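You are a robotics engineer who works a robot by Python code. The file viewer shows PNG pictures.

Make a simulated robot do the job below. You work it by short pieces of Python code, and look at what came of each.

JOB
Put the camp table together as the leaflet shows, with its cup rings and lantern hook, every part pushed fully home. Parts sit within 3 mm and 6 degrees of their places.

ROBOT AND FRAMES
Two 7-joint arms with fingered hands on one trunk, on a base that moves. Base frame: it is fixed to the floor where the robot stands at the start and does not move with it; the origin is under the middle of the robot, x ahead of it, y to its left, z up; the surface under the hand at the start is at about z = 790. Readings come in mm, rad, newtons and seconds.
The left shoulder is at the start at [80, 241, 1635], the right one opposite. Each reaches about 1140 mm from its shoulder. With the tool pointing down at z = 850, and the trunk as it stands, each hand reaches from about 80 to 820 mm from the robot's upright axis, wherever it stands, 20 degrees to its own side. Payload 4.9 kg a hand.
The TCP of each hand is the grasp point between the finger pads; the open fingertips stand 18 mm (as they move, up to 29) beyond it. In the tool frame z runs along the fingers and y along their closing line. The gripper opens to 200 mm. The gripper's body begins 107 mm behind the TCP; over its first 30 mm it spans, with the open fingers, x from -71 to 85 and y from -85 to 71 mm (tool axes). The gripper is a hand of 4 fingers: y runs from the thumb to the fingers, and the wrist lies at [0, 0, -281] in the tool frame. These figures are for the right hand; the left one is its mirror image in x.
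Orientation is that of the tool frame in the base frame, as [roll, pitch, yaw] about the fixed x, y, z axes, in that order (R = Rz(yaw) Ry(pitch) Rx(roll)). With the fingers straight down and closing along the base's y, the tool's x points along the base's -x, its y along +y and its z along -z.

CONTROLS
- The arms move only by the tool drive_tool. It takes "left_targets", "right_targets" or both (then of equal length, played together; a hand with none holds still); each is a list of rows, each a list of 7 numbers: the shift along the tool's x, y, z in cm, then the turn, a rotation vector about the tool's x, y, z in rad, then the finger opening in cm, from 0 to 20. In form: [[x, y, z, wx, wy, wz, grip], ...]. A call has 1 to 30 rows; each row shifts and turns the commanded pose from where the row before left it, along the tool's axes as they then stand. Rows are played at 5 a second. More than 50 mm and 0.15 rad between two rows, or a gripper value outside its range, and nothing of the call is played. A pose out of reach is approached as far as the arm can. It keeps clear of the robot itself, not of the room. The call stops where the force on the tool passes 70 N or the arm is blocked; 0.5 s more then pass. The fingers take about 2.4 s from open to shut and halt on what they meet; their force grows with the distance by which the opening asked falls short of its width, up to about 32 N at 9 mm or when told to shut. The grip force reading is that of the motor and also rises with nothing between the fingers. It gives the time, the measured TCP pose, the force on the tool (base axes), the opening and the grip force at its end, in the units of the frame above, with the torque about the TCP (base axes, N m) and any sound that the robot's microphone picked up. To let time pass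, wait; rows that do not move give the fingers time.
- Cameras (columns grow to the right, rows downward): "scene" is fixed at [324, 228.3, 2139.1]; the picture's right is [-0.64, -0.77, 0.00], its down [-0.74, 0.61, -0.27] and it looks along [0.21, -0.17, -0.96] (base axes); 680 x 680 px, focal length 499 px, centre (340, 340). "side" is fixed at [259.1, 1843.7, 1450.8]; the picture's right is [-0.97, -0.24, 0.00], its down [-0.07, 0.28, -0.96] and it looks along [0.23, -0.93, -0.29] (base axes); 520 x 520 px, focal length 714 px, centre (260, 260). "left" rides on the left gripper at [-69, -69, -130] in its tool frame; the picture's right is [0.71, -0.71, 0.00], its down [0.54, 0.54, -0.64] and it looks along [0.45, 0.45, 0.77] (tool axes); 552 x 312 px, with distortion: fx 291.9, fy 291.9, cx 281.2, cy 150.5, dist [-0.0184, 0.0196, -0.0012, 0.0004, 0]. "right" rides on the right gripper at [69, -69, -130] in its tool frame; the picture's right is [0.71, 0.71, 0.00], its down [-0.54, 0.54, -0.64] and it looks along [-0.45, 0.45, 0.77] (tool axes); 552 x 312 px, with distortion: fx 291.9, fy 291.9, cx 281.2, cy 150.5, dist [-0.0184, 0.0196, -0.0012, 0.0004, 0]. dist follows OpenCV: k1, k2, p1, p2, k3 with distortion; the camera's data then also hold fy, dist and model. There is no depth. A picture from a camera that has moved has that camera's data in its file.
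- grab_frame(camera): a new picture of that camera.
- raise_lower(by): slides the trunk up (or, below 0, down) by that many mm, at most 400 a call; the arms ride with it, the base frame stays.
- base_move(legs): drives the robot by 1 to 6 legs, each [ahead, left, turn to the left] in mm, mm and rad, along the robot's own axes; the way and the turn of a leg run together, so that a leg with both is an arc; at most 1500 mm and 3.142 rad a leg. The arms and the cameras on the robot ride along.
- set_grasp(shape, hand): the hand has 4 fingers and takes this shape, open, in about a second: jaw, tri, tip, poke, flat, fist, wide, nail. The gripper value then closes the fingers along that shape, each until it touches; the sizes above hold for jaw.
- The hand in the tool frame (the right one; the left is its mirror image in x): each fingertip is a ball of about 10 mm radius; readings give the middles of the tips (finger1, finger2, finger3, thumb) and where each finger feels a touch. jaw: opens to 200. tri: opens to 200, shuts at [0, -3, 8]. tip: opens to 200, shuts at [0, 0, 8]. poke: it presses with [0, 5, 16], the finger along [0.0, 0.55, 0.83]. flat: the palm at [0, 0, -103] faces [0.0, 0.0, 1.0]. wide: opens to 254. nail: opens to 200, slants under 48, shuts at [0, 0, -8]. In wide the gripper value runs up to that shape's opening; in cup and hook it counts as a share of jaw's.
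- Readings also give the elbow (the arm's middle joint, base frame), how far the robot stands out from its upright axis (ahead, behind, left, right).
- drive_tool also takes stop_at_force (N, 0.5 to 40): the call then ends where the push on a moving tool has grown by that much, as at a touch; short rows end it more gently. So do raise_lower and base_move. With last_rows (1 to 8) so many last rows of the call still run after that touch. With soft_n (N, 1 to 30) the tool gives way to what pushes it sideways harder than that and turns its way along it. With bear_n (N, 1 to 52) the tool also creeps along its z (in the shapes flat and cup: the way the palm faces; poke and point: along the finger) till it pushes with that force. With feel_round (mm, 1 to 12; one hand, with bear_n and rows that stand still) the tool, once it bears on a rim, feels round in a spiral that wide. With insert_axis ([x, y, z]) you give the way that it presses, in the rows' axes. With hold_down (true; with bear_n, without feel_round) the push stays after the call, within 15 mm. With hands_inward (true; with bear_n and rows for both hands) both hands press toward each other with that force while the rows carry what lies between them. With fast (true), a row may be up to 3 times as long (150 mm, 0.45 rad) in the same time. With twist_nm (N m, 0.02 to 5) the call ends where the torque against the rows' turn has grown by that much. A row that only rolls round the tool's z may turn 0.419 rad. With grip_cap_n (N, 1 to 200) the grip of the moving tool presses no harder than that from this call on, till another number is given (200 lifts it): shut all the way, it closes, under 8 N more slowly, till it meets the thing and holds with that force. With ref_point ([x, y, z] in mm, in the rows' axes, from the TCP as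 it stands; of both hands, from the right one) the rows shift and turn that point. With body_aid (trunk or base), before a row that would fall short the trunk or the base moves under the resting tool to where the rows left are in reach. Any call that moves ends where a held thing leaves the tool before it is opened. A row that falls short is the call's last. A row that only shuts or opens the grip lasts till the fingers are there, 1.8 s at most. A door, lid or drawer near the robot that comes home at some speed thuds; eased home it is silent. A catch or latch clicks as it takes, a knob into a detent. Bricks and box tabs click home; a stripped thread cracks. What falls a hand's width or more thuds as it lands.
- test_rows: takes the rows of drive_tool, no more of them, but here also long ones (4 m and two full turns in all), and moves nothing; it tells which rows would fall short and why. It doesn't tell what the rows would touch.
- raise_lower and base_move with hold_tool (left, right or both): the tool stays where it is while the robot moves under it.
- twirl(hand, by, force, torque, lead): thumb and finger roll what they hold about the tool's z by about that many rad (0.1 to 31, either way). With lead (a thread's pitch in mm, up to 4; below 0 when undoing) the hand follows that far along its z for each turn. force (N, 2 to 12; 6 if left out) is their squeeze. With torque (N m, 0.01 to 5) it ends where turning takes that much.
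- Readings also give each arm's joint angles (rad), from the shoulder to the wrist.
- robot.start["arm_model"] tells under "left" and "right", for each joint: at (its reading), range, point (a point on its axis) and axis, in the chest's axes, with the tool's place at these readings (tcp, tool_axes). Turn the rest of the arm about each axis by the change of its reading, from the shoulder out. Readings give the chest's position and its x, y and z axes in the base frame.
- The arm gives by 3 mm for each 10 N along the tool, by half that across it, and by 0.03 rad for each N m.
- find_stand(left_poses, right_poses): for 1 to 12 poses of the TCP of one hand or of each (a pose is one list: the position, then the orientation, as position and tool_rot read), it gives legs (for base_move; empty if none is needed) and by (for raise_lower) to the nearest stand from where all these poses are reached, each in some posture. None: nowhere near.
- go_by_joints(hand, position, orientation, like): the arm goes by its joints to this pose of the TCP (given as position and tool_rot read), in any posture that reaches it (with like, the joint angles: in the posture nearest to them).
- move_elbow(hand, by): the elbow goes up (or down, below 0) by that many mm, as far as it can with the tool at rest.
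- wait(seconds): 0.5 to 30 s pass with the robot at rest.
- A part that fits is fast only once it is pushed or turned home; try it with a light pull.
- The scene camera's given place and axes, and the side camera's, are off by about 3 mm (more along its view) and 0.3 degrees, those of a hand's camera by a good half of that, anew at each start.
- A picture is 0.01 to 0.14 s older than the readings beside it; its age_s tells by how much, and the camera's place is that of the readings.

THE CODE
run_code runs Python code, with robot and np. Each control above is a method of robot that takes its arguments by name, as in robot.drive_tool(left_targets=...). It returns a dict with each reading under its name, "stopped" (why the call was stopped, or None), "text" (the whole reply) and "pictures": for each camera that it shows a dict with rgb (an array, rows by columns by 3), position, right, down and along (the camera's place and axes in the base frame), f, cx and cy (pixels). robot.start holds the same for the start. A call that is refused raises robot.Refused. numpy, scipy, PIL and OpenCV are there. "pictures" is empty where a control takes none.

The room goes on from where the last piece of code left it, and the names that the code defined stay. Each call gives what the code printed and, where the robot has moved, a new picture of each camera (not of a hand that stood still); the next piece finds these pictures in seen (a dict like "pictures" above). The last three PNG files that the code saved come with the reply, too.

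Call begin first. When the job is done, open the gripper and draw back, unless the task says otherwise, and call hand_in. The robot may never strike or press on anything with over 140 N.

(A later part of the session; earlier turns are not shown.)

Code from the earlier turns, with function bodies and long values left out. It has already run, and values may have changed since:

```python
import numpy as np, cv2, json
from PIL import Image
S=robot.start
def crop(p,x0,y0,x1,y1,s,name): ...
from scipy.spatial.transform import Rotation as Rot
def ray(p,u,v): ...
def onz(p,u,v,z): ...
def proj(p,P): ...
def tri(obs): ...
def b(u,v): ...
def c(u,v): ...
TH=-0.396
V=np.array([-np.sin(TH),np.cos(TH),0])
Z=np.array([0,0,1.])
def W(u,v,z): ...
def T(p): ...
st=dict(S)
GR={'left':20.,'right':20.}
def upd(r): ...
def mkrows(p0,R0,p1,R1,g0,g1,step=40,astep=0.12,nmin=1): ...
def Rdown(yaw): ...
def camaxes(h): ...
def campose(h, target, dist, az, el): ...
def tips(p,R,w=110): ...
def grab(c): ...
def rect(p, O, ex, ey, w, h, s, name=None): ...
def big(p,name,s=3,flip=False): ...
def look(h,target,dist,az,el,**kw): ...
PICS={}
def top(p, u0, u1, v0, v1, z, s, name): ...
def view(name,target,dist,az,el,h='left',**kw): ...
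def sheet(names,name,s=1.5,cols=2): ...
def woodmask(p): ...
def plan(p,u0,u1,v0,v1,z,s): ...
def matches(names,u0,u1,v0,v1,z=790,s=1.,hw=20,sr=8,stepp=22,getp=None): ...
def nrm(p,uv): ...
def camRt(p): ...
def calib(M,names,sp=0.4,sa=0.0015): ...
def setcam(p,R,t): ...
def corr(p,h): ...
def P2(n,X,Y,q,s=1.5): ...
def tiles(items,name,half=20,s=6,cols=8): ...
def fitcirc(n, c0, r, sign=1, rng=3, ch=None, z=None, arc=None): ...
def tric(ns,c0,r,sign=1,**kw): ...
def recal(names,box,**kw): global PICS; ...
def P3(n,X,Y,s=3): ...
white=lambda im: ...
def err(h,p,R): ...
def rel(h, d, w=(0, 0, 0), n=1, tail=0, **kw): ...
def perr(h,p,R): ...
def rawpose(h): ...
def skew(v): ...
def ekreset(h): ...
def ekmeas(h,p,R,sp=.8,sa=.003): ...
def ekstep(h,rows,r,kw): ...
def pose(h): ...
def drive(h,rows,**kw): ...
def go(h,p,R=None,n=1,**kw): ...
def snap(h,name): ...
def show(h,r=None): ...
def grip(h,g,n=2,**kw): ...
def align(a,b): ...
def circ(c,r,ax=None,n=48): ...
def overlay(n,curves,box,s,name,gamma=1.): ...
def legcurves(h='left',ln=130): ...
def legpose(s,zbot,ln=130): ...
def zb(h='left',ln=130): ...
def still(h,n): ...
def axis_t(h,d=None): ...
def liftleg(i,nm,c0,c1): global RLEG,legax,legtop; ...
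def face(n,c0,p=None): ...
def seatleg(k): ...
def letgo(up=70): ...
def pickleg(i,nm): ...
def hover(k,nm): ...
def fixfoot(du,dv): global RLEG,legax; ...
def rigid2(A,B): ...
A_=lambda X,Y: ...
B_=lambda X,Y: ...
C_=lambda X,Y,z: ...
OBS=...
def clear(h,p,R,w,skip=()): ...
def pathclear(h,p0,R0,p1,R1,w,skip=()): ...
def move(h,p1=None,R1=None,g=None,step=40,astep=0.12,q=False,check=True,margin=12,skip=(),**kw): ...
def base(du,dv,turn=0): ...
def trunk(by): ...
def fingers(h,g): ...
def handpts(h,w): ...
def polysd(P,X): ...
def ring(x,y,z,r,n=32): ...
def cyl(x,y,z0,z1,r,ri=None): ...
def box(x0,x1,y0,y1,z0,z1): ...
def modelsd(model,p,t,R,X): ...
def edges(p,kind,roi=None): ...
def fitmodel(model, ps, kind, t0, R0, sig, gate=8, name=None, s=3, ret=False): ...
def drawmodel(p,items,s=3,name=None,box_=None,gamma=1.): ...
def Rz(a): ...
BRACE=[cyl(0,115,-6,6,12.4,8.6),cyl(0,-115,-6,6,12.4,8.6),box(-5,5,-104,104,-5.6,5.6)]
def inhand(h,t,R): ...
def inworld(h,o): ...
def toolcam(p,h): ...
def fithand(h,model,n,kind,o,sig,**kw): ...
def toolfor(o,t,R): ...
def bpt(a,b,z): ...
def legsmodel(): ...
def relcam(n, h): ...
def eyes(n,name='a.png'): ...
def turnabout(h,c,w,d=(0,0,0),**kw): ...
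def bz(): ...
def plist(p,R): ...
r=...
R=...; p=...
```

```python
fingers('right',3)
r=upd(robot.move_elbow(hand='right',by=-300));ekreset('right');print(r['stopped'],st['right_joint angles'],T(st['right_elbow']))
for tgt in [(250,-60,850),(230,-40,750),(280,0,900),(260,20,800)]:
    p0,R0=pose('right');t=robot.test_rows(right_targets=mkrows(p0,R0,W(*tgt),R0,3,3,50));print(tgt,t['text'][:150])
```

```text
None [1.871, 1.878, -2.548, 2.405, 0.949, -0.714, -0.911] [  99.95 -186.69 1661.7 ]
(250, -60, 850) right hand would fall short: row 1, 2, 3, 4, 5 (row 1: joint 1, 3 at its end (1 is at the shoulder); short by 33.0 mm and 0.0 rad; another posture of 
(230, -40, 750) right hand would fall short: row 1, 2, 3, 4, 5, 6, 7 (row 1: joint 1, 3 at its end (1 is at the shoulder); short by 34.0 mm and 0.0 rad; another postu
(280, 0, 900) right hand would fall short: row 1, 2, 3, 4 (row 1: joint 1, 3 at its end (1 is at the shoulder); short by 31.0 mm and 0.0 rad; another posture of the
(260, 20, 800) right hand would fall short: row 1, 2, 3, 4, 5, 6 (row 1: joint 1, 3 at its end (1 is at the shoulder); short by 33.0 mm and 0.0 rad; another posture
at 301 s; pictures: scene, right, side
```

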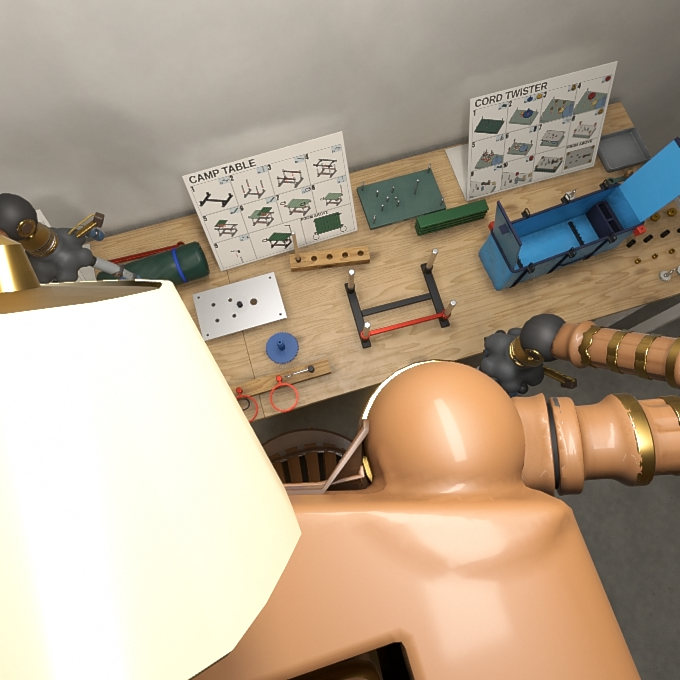

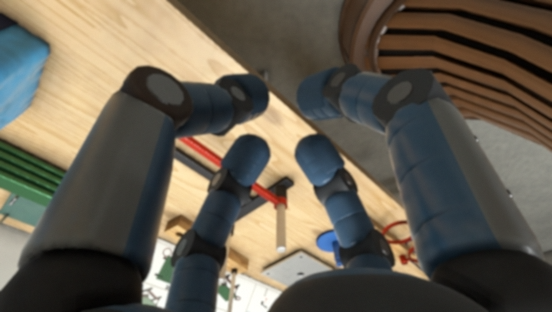

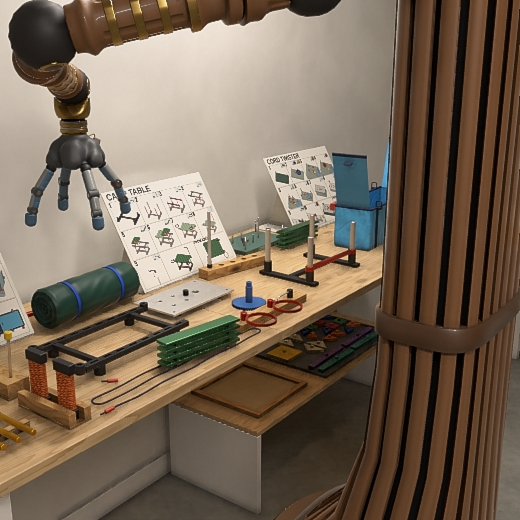

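```python
move('left',W(800,720,1150),Rdown(np.radians(-20)))
trunk(-120)
view('s1',(945,708,820),350,150,100)
big(PICS['s1'],'a.png');print(T(st['left_elbow']),st['left_joint angles'])
```

```text
left t 302.5 uvz [ 798.09  719.1  1150.8 ] est [ 799.2   719.67 1150.33] zax [-0.0, -0.001, -1.0] yaw -20.1 F [-0.2 -0.3  0.2] M [-0.01  0.02 -0.01] w 199.3 gf 0.2  
trunk [306.7, 387.8, 1437.1] None
[ 384.58 1049.9  1187.5 ] [1.194, 0.986, -1.67, 1.827, 0.848, -0.764, 2.527]
at 307 s; pictures: scene, right, left, side, a.png
```

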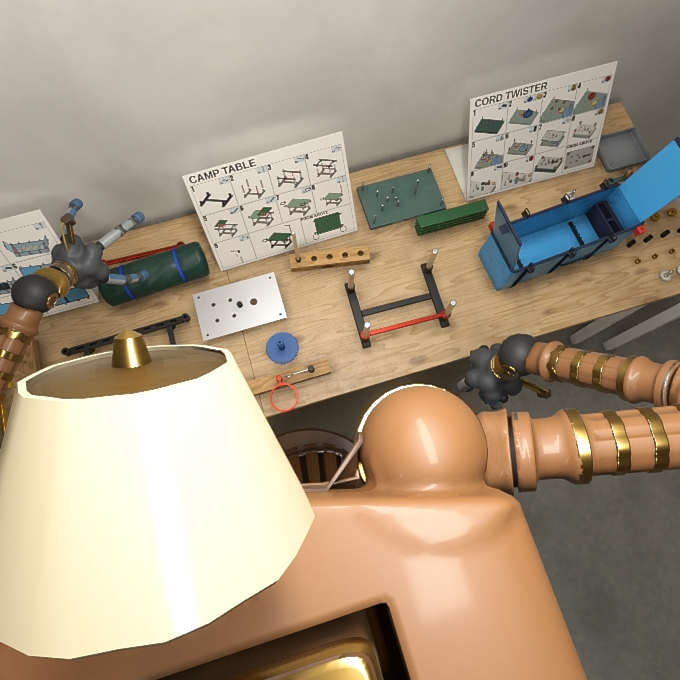

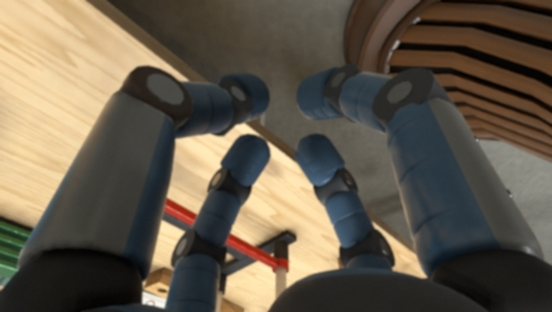

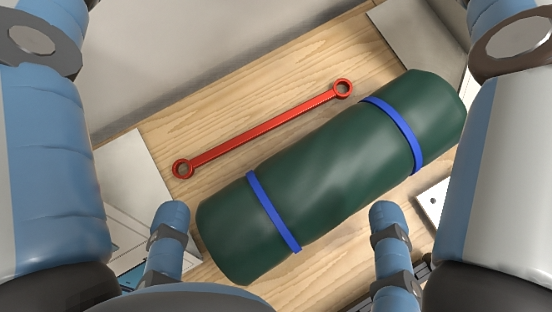

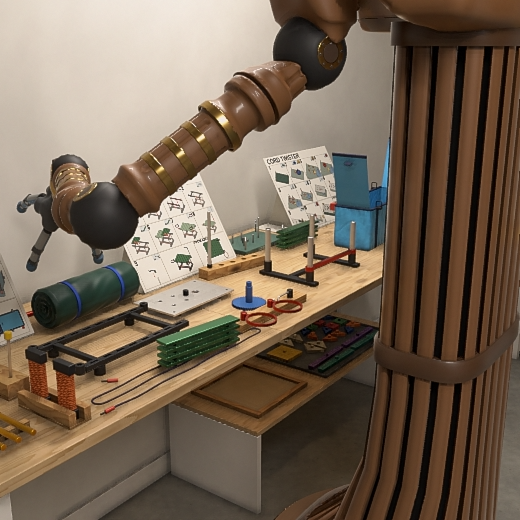

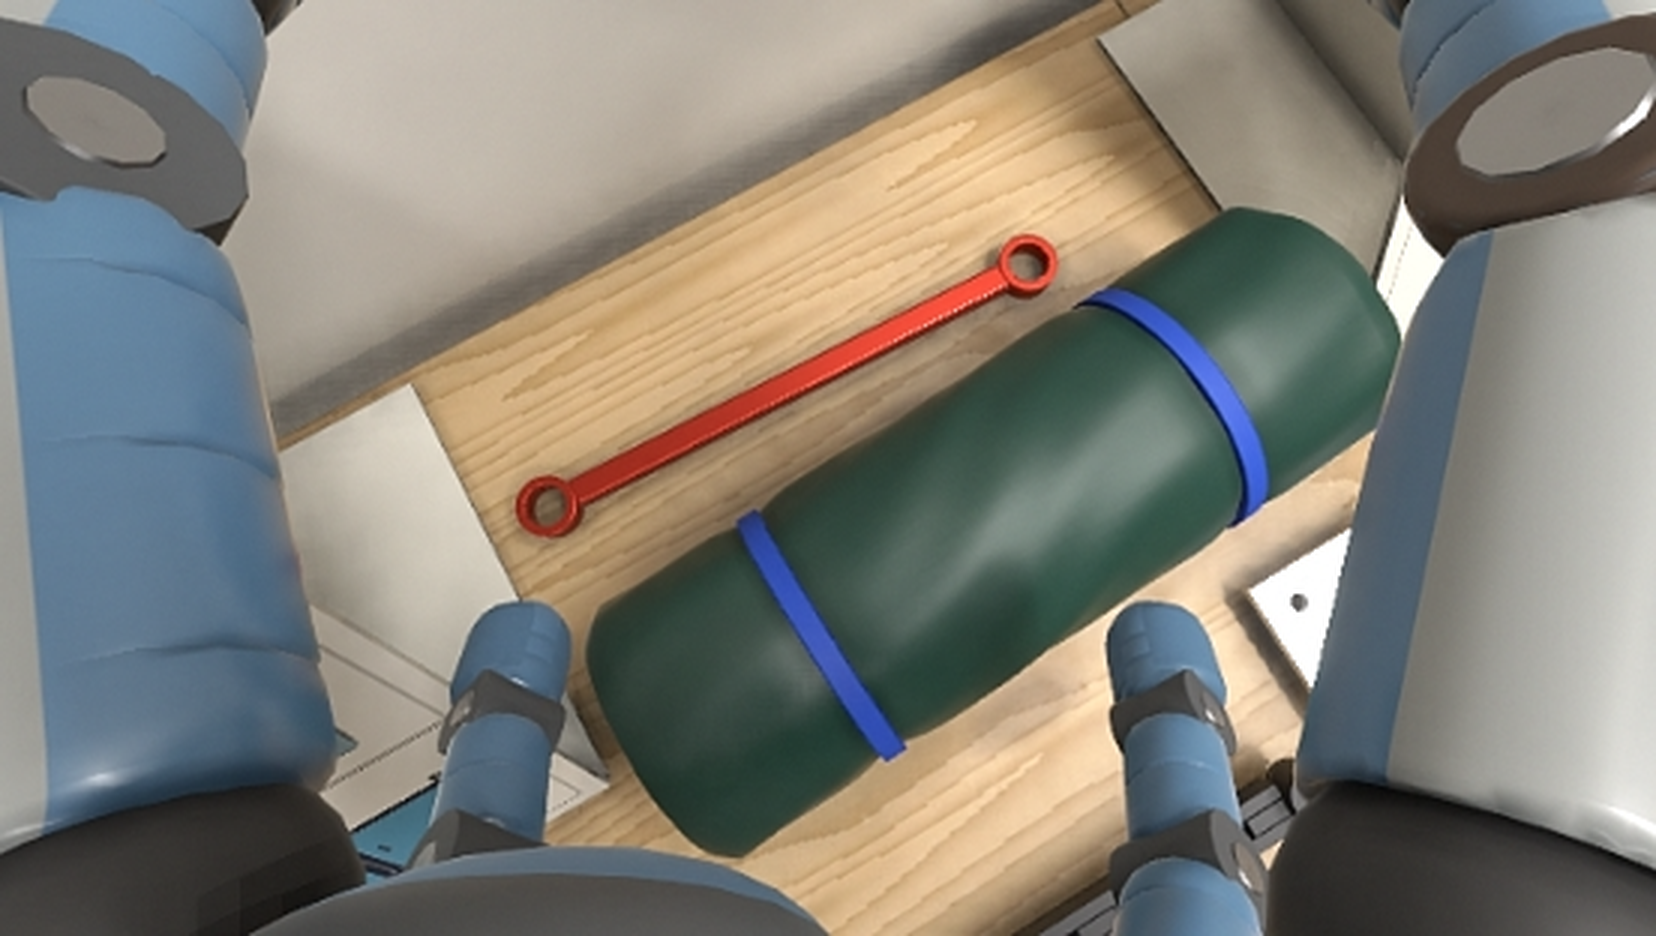

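```python
a=T(onz(*P3('s1',547,507),802));b_=T(onz(*P3('s1',1029,264),802));print(a,b_,np.linalg.norm(a-b_))
bc=((a+b_)/2)[:2];by=np.arctan2(-(a-b_)[0],(a-b_)[1]);print(bc,np.degrees(by))
for xy in[(600,607),(745,515),(850,450),(960,380),(1080,305),(1230,208)]: print('back',T(onz(*P3('s1',*xy),838)))
for xy in[(740,857),(890,760),(1070,640),(1235,525)]: print('front',T(onz(*P3('s1',*xy),845)))
print('back edge',T(onz(*P3('s1',700,240),790)))
print('wall band',T(onz(*P3('s1',700,205),790)))
print('strap top',T(tri([P3('s1',812,635),(S['pictures']['scene'],(378+.5)/3-.5,220+190/3)])[0]))
for tilt in(0,10,20):
    Rg=Rot.from_rotvec(-V*np.radians(tilt)).as_matrix()@Rdown(by+np.radians(-135))
    r=robot.find_stand(left_poses=[plist(W(*bc,809),Rg)]);print(tilt,T(Rg[:,2]),r['text'].replace('\n',' '))
```

```text
[988.31 824.49 802.  ] [978.41 595.46 802.  ] 229.24274655661702
[983.36 709.98] -2.4750752443192554
back [936.21 815.46 838.  ]
back [939.26 753.11 838.  ]
back [940.99 707.04 838.  ]
back [943.47 657.15 838.  ]
back [945.78 601.34 838.  ]
back [949.89 528.22 838.  ]
front [836.32 811.12 845.  ]
front [838.22 750.46 845.  ]
front [841.49 674.31 845.  ]
front [845.98 600.4  845.  ]
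back edge [1065.12  713.11  790.  ]
wall band [1079.95  705.11  790.  ]
strap top [888.08 754.5  841.1 ]
0 [ 0.  0. -1.] legs: [[150.0, 0.0, 0.0]] by: -100.0
10 [ 0.17  0.   -0.98] legs: [[150.0, 0.0, 0.0]] by: 0.0
20 [ 0.34 -0.   -0.94] legs: [[75.0, 0.0, 0.0]] by: -100.0
at 307 s; pictures: scene, side
```

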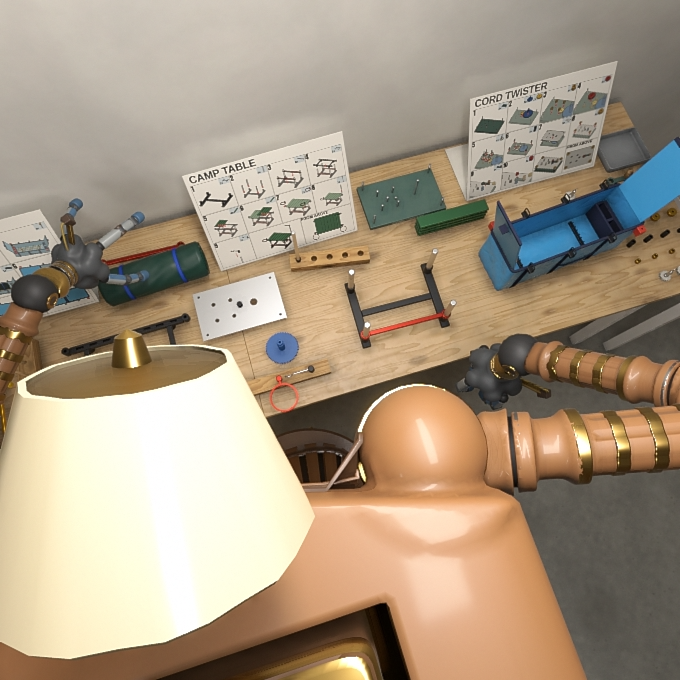

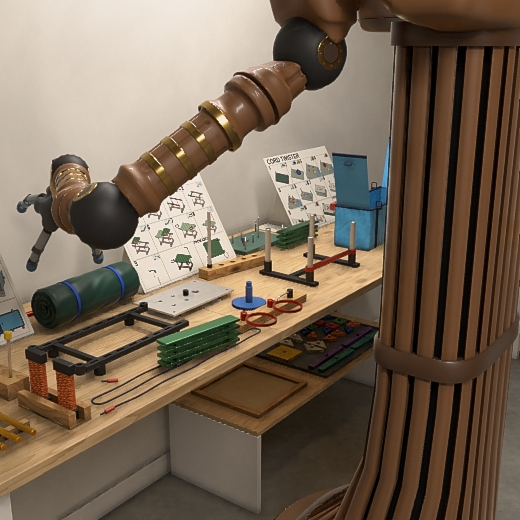

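```python
sd0=S['pictures']['side']
im=np.array(Image.fromarray(np.asarray(sd0['rgb']).astype(np.uint8)).crop((0,380,260,520)).resize((1560,840),Image.LANCZOS))
Image.fromarray((255*(im/255.)**.6).astype(np.uint8)).save('a.png')
im=np.array(Image.fromarray(np.asarray(sd0['rgb']).astype(np.uint8)).crop((360,0,520,480)).resize((480,1440),Image.LANCZOS))
Image.fromarray((255*(im/255.)**.6).astype(np.uint8)).save('b.png')
```

```text
at 307 s; pictures: a.png, b.png
```

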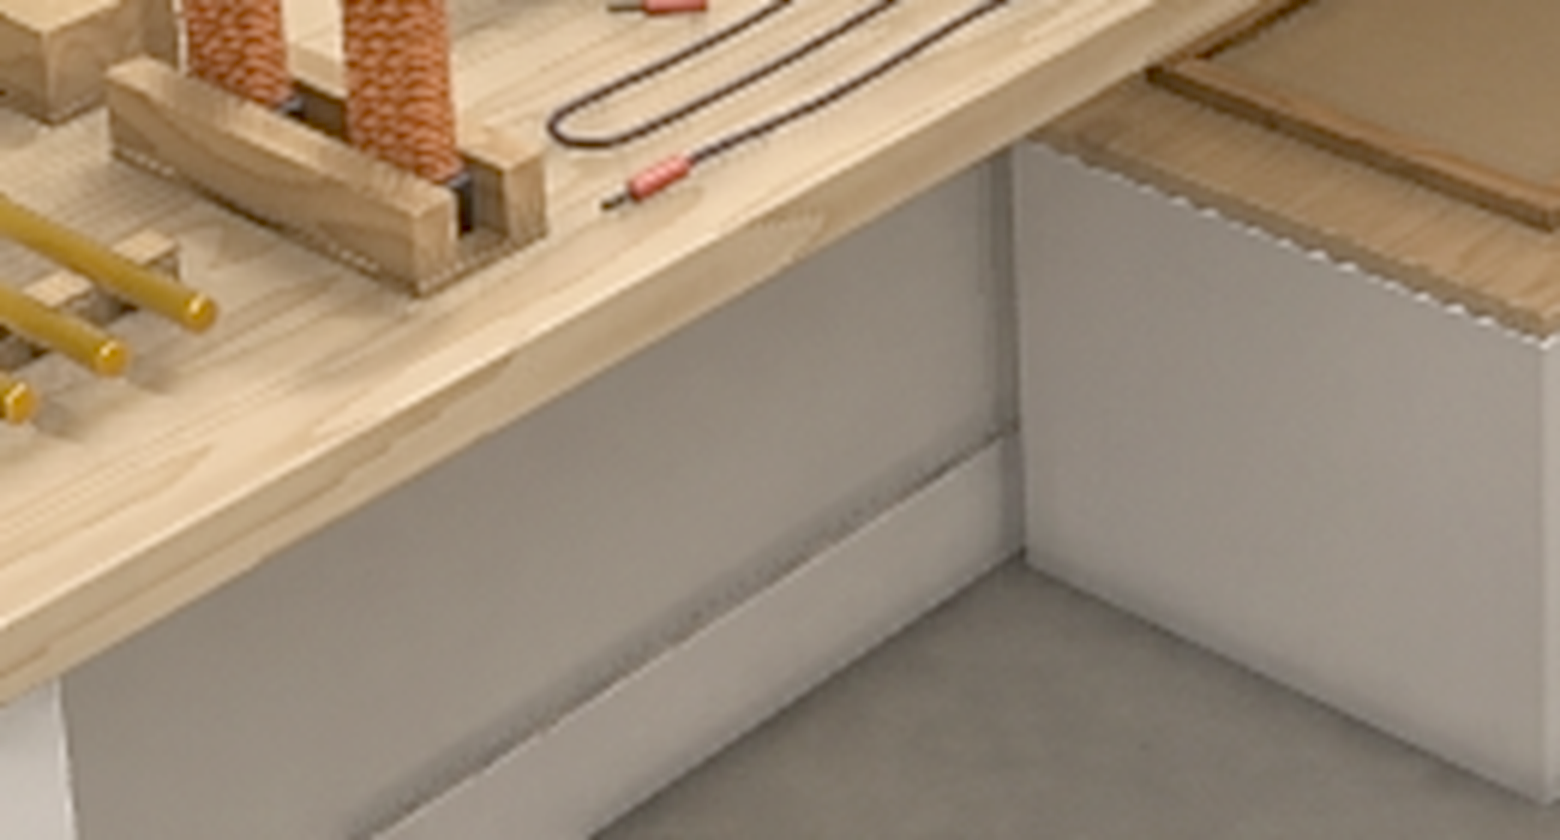

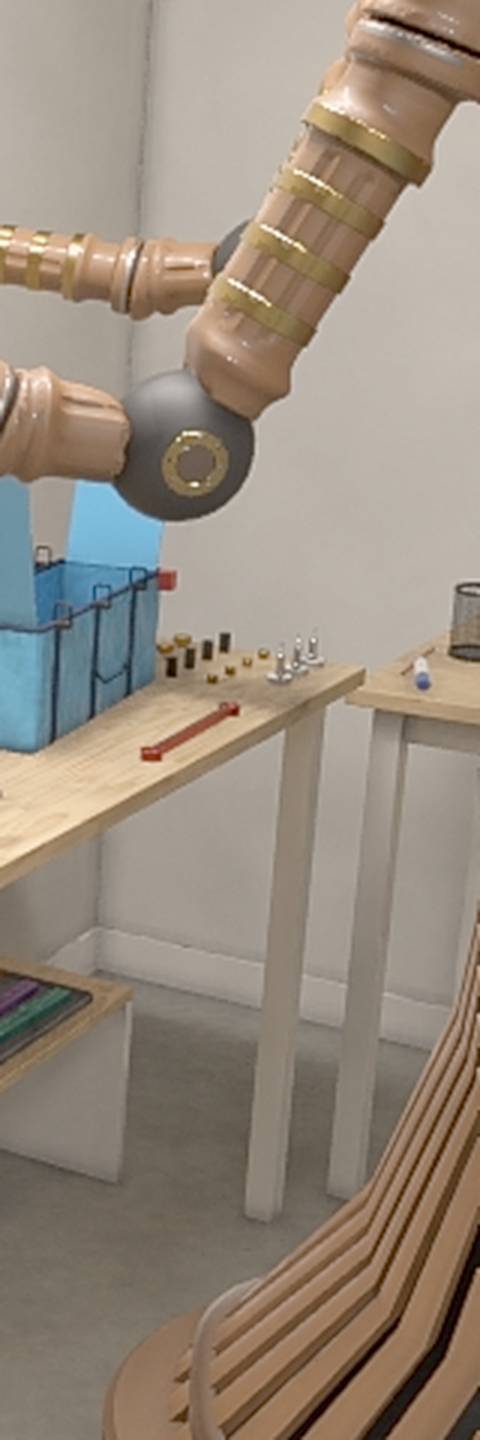

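```python
for xy in[(595,836),(800,695),(1020,555),(1545,800)]: print(T(onz(sd0,(xy[0]+.5)/6-.5,380+(xy[1]+.5)/6-.5,0)))
print('corner',T(onz(sd0,360+97/3,968/3,0)))
print('table back edge by side cam',T(onz(sd0,20,317,790)))
for n in('m4','l1','b6'):
    pass
print('back edge l1',T(onz(*P3('l1',450,620),790)))
```

```text
[1088.18  549.42    0.  ]
[1090.68  398.21    0.  ]
[1085.63  225.97    0.  ]
[700.82 226.15   0.  ]
corner [ 1085.87 -1517.52     0.  ]
table back edge by side cam [1007.89  810.44  790.  ]
back edge l1 [1073.88 -188.87  790.  ]
at 307 s; pictures: none, as the robot has not moved
```

```python
OBS['wall']=((1098,2000),(-2000,2000),3000)
move('left',W(800,800,1040),Rdown(np.radians(-20)))
move('left',W(720,850,1020),Rdown(np.radians(-100)))
def baseto(u,v,hd,**kw):
    # hd: heading relative to the bench
    x,y,h0=st['robot x, y, heading'];d=W(u,v,0)[:2]-[x,y];dh=TH+hd-h0
    loc=np.array([[np.cos(h0),np.sin(h0)],[-np.sin(h0),np.cos(h0)]])@d
    legs=[]
    if np.linalg.norm(d)>8: legs.append([float(loc[0]),float(loc[1]),0.])
    if abs(dh)>.02: legs.append([0.,0.,float(dh)])
    r=upd(robot.base_move(legs=legs,**kw));ekreset('left');ekreset('right')
    x,y,h1=r['robot x, y, heading'];print('base uv',T([x,y,0])[:2],np.degrees(h1-TH),r['stopped']);return r
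baseto(130,600,np.radians(-35));show('left');show('right')
RB=Rdown(by+np.radians(-135))
p0,R0=pose('left')
print(robot.find_stand(left_poses=[plist(W(1013,709,809),RB),plist(W(1013,709,950),RB)])['text'])
```

```text
left t 309.7 uvz [ 799.53  798.61 1041.4 ] est [ 799.69  799.22 1040.67] zax [0.002, 0.001, -1.0] yaw -19.9 F [ 0.62 -0.18 -0.3 ] M [-0.    0.05  0.01] w 199.3 gf 0.1  
left t 312.5 uvz [ 718.4   849.02 1018.7 ] est [ 719.18  849.48 1019.15] zax [0.003, -0.001, -1.0] yaw -100.0 F [-0.22  0.02 -0.4 ] M [ 0.   -0.03  0.01] w 199.3 gf 0.0  
base uv [131.12 592.97] -34.606650825901724 None
left t 315.3 uvz [ 825.37  563.37 1019.3 ] est [ 825.37  563.37 1019.3 ] zax [0.0, -0.002, -1.0] yaw -134.7 F [0.37 0.15 0.7 ] M [ 0.03 -0.01  0.01] w 199.3 gf 0.1  
right t 315.3 uvz [-15.02  44.23 931.8 ] est [-15.02  44.23 931.8 ] zax [0.002, 0.004, -1.0] yaw -34.7 F [-0.35 -0.47  0.  ] M [ 0.02 -0.06  0.  ] w 30.5 gf 0.1  
legs: [[75.0, 75.0, 0.0]]
by: 0.0
at 315 s; pictures: scene, right, left, side
```

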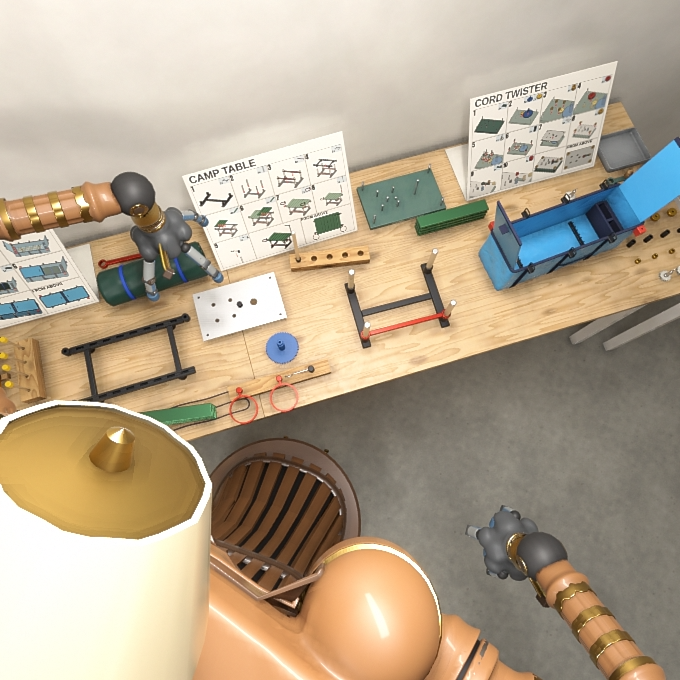

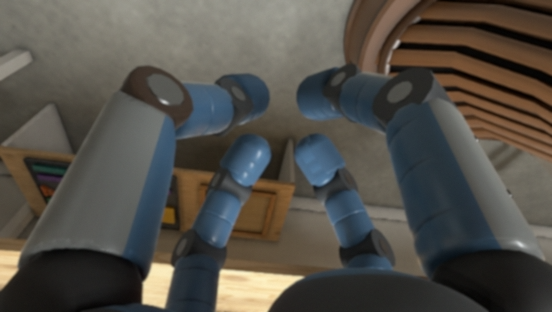

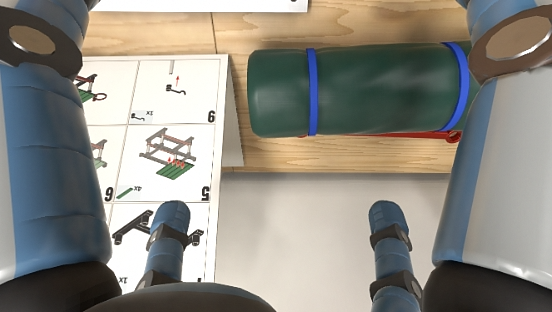

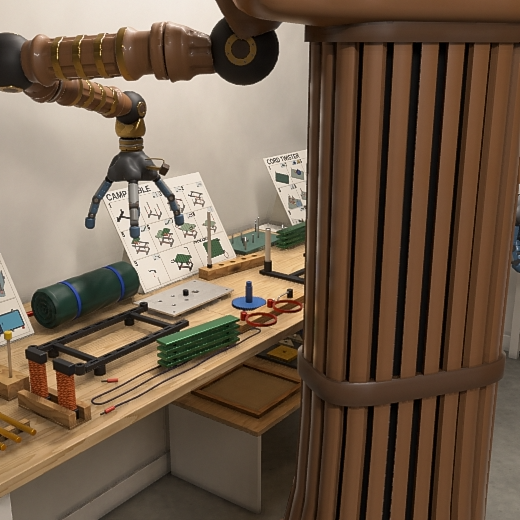

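```python
fingers('left',11.5)
G=W(*bc,0)+Rz(by)@np.array([29.5,0,0.]);print(T(G))
p0,R0=pose('left')
rows=mkrows(p0,R0,W(900,709,1000),RB,11.5,11.5,100)+mkrows(W(900,709,1000),RB,G+Z*960,RB,11.5,11.5,100)+mkrows(G+Z*960,RB,G+Z*805,RB,11.5,11.5,30)
t=robot.test_rows(left_targets=rows);print(t['text'])
```

```text
[1012.84  708.7     0.  ]
every row is in reach
left fingertips at the last pose, as now bent (base frame): [[1145.0, 241.0, 797.0], [1231.0, 201.0, 797.0], [1271.0, 286.0, 798.0], [1185.0, 327.0, 797.0]]
at 318 s; pictures: scene, left, side
```

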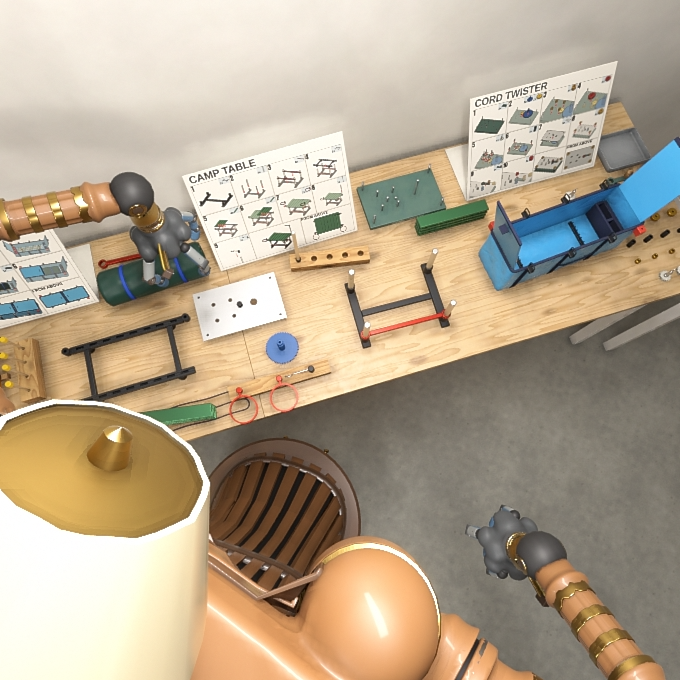

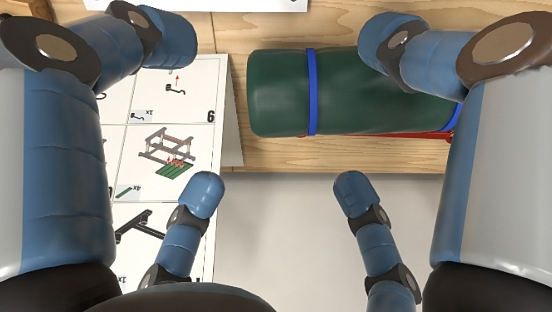

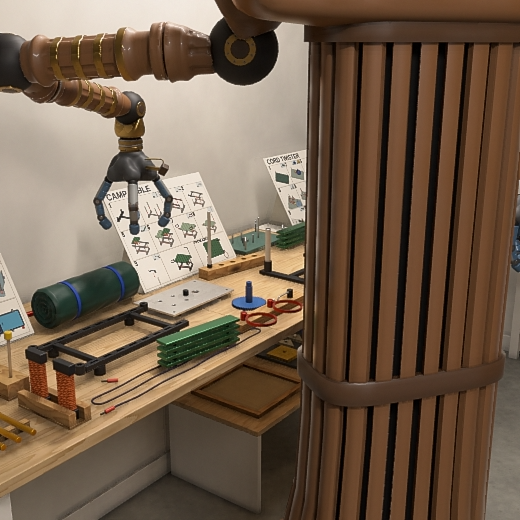

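```python
move('left',W(900,709,1000),RB,q=True)
go('left',W(970,709,965),RB)
snap('left','s2')
t2,R2=fitmodel(BRACE,['s2'],'red',W(*bc,796),Rz(by),[3,3,.3,.003,.002,.03],name='a.png');print(T(t2))
go('left',G+Z*930,RB,margin=5,step=10,stop_at_force=4)
snap('left','s3');print(T(st['left_elbow']))
```

```text
left t 321.0 uvz [968.04 708.21 965.6 ] est [969.57 708.75 965.13] zax [-0.0, 0.0, -1.0] yaw -137.5 F [0.07 0.35 0.5 ] M [ 0.04 -0.03 -0.01] w 115.0 gf 0.2  
fit n 426 rms 0.32 d [2.54 0.01 0.56] deg [-0.01  0.16  0.34] sd [0.6  3.   1.54 0.17 0.44 0.11]
[985.91 709.88 796.56]
left t 324.1 uvz [1014.29  710.1   930.7 ] est [1013.09  708.99  930.14] zax [0.0, 0.0, -1.0] yaw -137.5 F [-0.15 -0.93 -0.1 ] M [0.03 0.01 0.02] w 115.0 gf 0.0  
[ 718.49  963.4  1358.7 ]
at 324 s; pictures: scene, left, side, a.png
```

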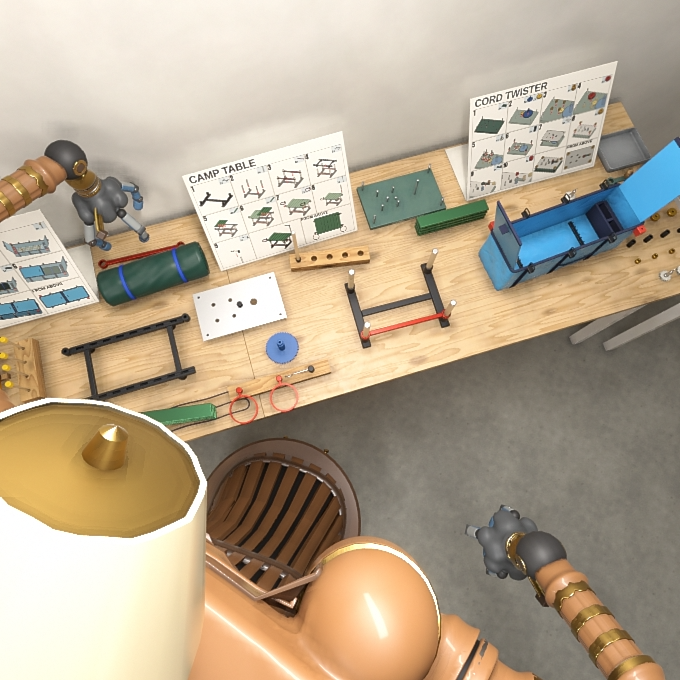

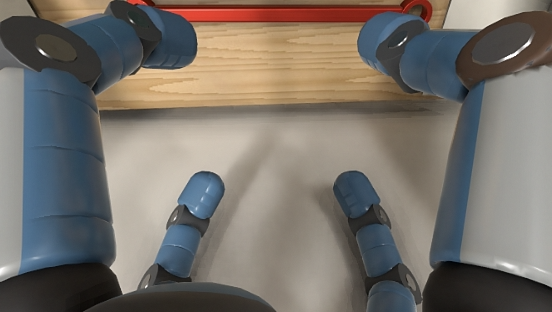

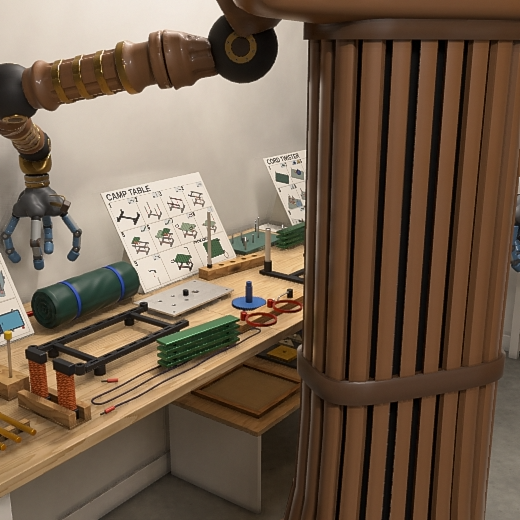

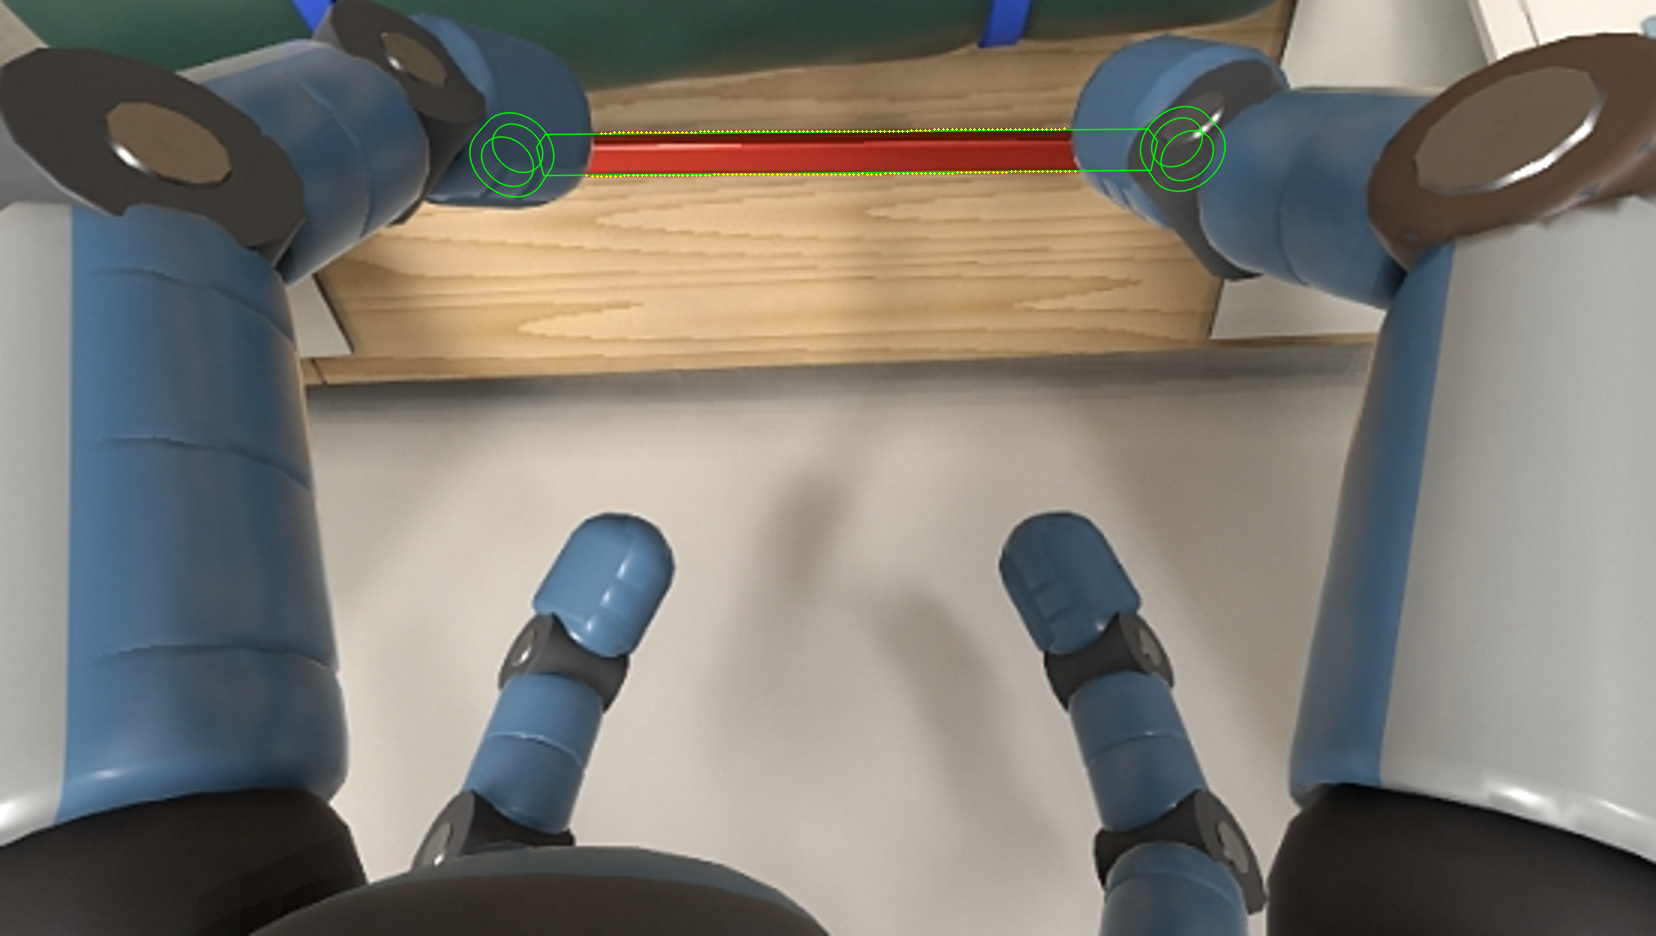

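```python
G=W(1015,709,0);by=by+np.radians(.3);RB=Rdown(by+np.radians(-135))
def touched(h): 
    return [l for l in st['text'].split('\n') if l.startswith(h+'_touch')]
for z in(890,870,850,835,822):
    r=move('left',G+Z*z,RB,step=8,stop_at_force=3,check=False,q=True);print(z,T(rawpose('left')[0]),touched('left'))
    if r['stopped'] or touched('left'): break
snap('left','s4');show('left')
```

```text
890 [1015.93  710.57  889.7 ] []
870 [1015.54  709.43  869.6 ] []
850 [1015.62  706.64  850.  ] []
835 [1015.67  709.37  834.6 ] ['left_touch: [[-91.3, -6.5, -15.1], -, -, -]']
left t 329.6 uvz [1015.67  709.37  834.6 ] est [1015.06  709.04  834.94] zax [-0.0, -0.0, -1.0] yaw -137.2 F [0.91 0.16 1.3 ] M [-0.01  0.07  0.05] w 114.7 gf 0.0  
     > left_touch: [[-91.3, -6.5, -15.1], -, -, -]
at 330 s; pictures: scene, left, side
```

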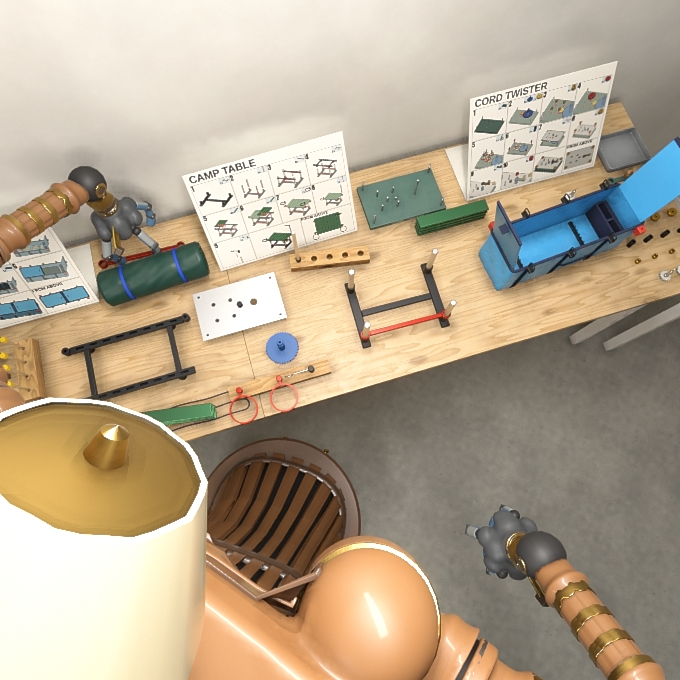

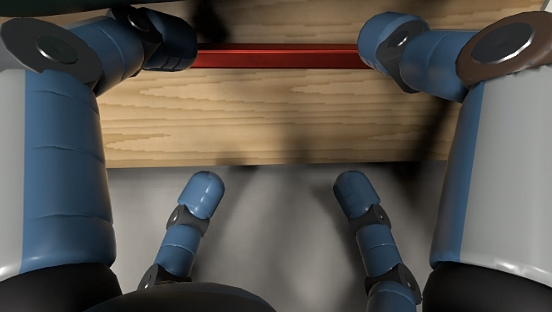

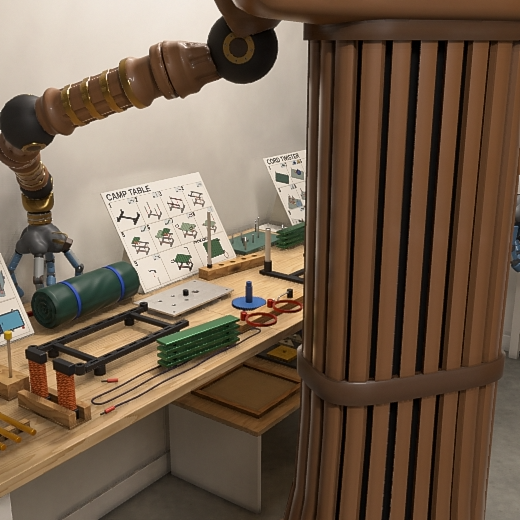

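```python
move('left',G+Z*842,RB,check=False,q=True)
fingers('left',7.2)
r=move('left',G+Z*814,RB,step=3,stop_at_force=2.5,check=False)
z0=rawpose('left')[0][2];print(z0)
if r['stopped'] and 817<z0<825:
    rows=[[0,0,0,0,0,0,7.2]]*3+[[0,0,0,0,0,0,g] for g in np.linspace(6.8,2.4,12)]
    GR['left']=2.4
    r=drive('left',rows,bear_n=3);show('left')
snap('left','s5')
```

```text
left t 334.3 uvz [1013.96  708.55  822.3 ] est [1013.96  708.55  822.3 ] zax [0.003, 0.001, -1.0] yaw -137.2 F [-0.63 -0.05  1.3 ] M [ 0.    0.02 -0.02] w 72.0 gf 0.1 STOP: stopped in row 9 (left hand): the force on the tool changed by as much as was asked; the commanded pose now lies on the row's line, as far along as the tool got
     > left_touch: [-, -, -, [1.9, -49.4, 18.7]]
822.3
left t 336.8 uvz [1015.43  708.4   818.8 ] est [1015.43  708.4   818.8 ] zax [0.004, 0.001, -1.0] yaw -137.1 F [ 0.39 -0.92 -0.5 ] M [-0.01  0.01 -0.01] w 45.7 gf 14.1 STOP: stopped in row 8 (left hand): the held thing left the tool; the commanded pose is now the measured one
     > left_mean force: [0.17, 0.12, 1.94]
at 337 s; pictures: scene, left, side
```

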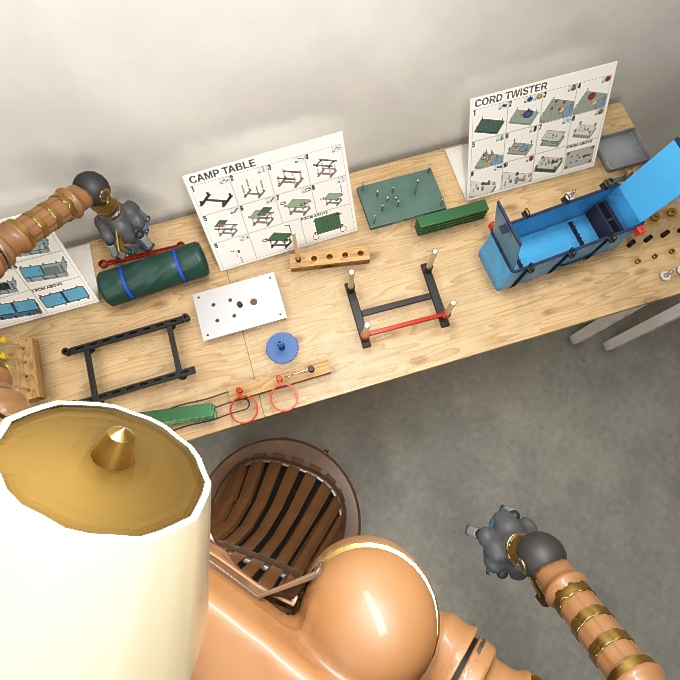

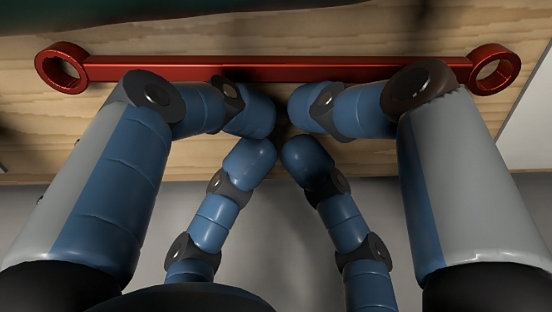

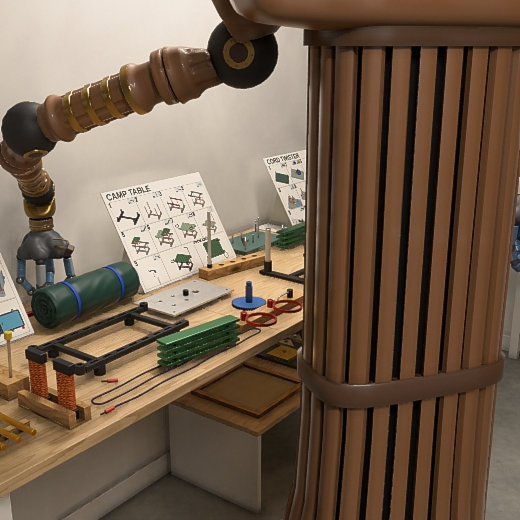

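```python
upd(robot.wait(seconds=.5));snap('left','s5');show('left');print(st['left_fingertips'])
t2,R2=fitmodel(BRACE,['s5'],'red',W(986,710,796),Rz(by),[8,5,.3,.003,.002,.05],gate=20,name='a.png');print(T(t2))
```

```text
left t 337.9 uvz [1016.48  707.44  820.2 ] est [1015.43  708.4   818.8 ] zax [0.004, 0.001, -1.0] yaw -137.1 F [ 0.23 -0.55  6.2 ] M [0.06 0.15 0.  ] w 52.3 gf 0.1  
     > left_mean force: [0.81, -0.86, 4.62]
     > left_touch: [[-34.0, -3.6, 19.2], -, -, [-2.1, -39.1, 18.8]]
[[-36.4, 0.7, 8.2], [-0.2, 36.8, 7.9], [36.1, -0.7, 7.8], [-0.2, -36.1, 8.5]]
fit n 763 rms 0.40 d [-0.76 -1.04 -0.58] deg [-0.07  0.03 -0.42] sd [0.04 0.27 0.07 0.16 0.12 0.06]
[985.2  708.99 795.42]
at 338 s; pictures: scene, left, side, a.png
```

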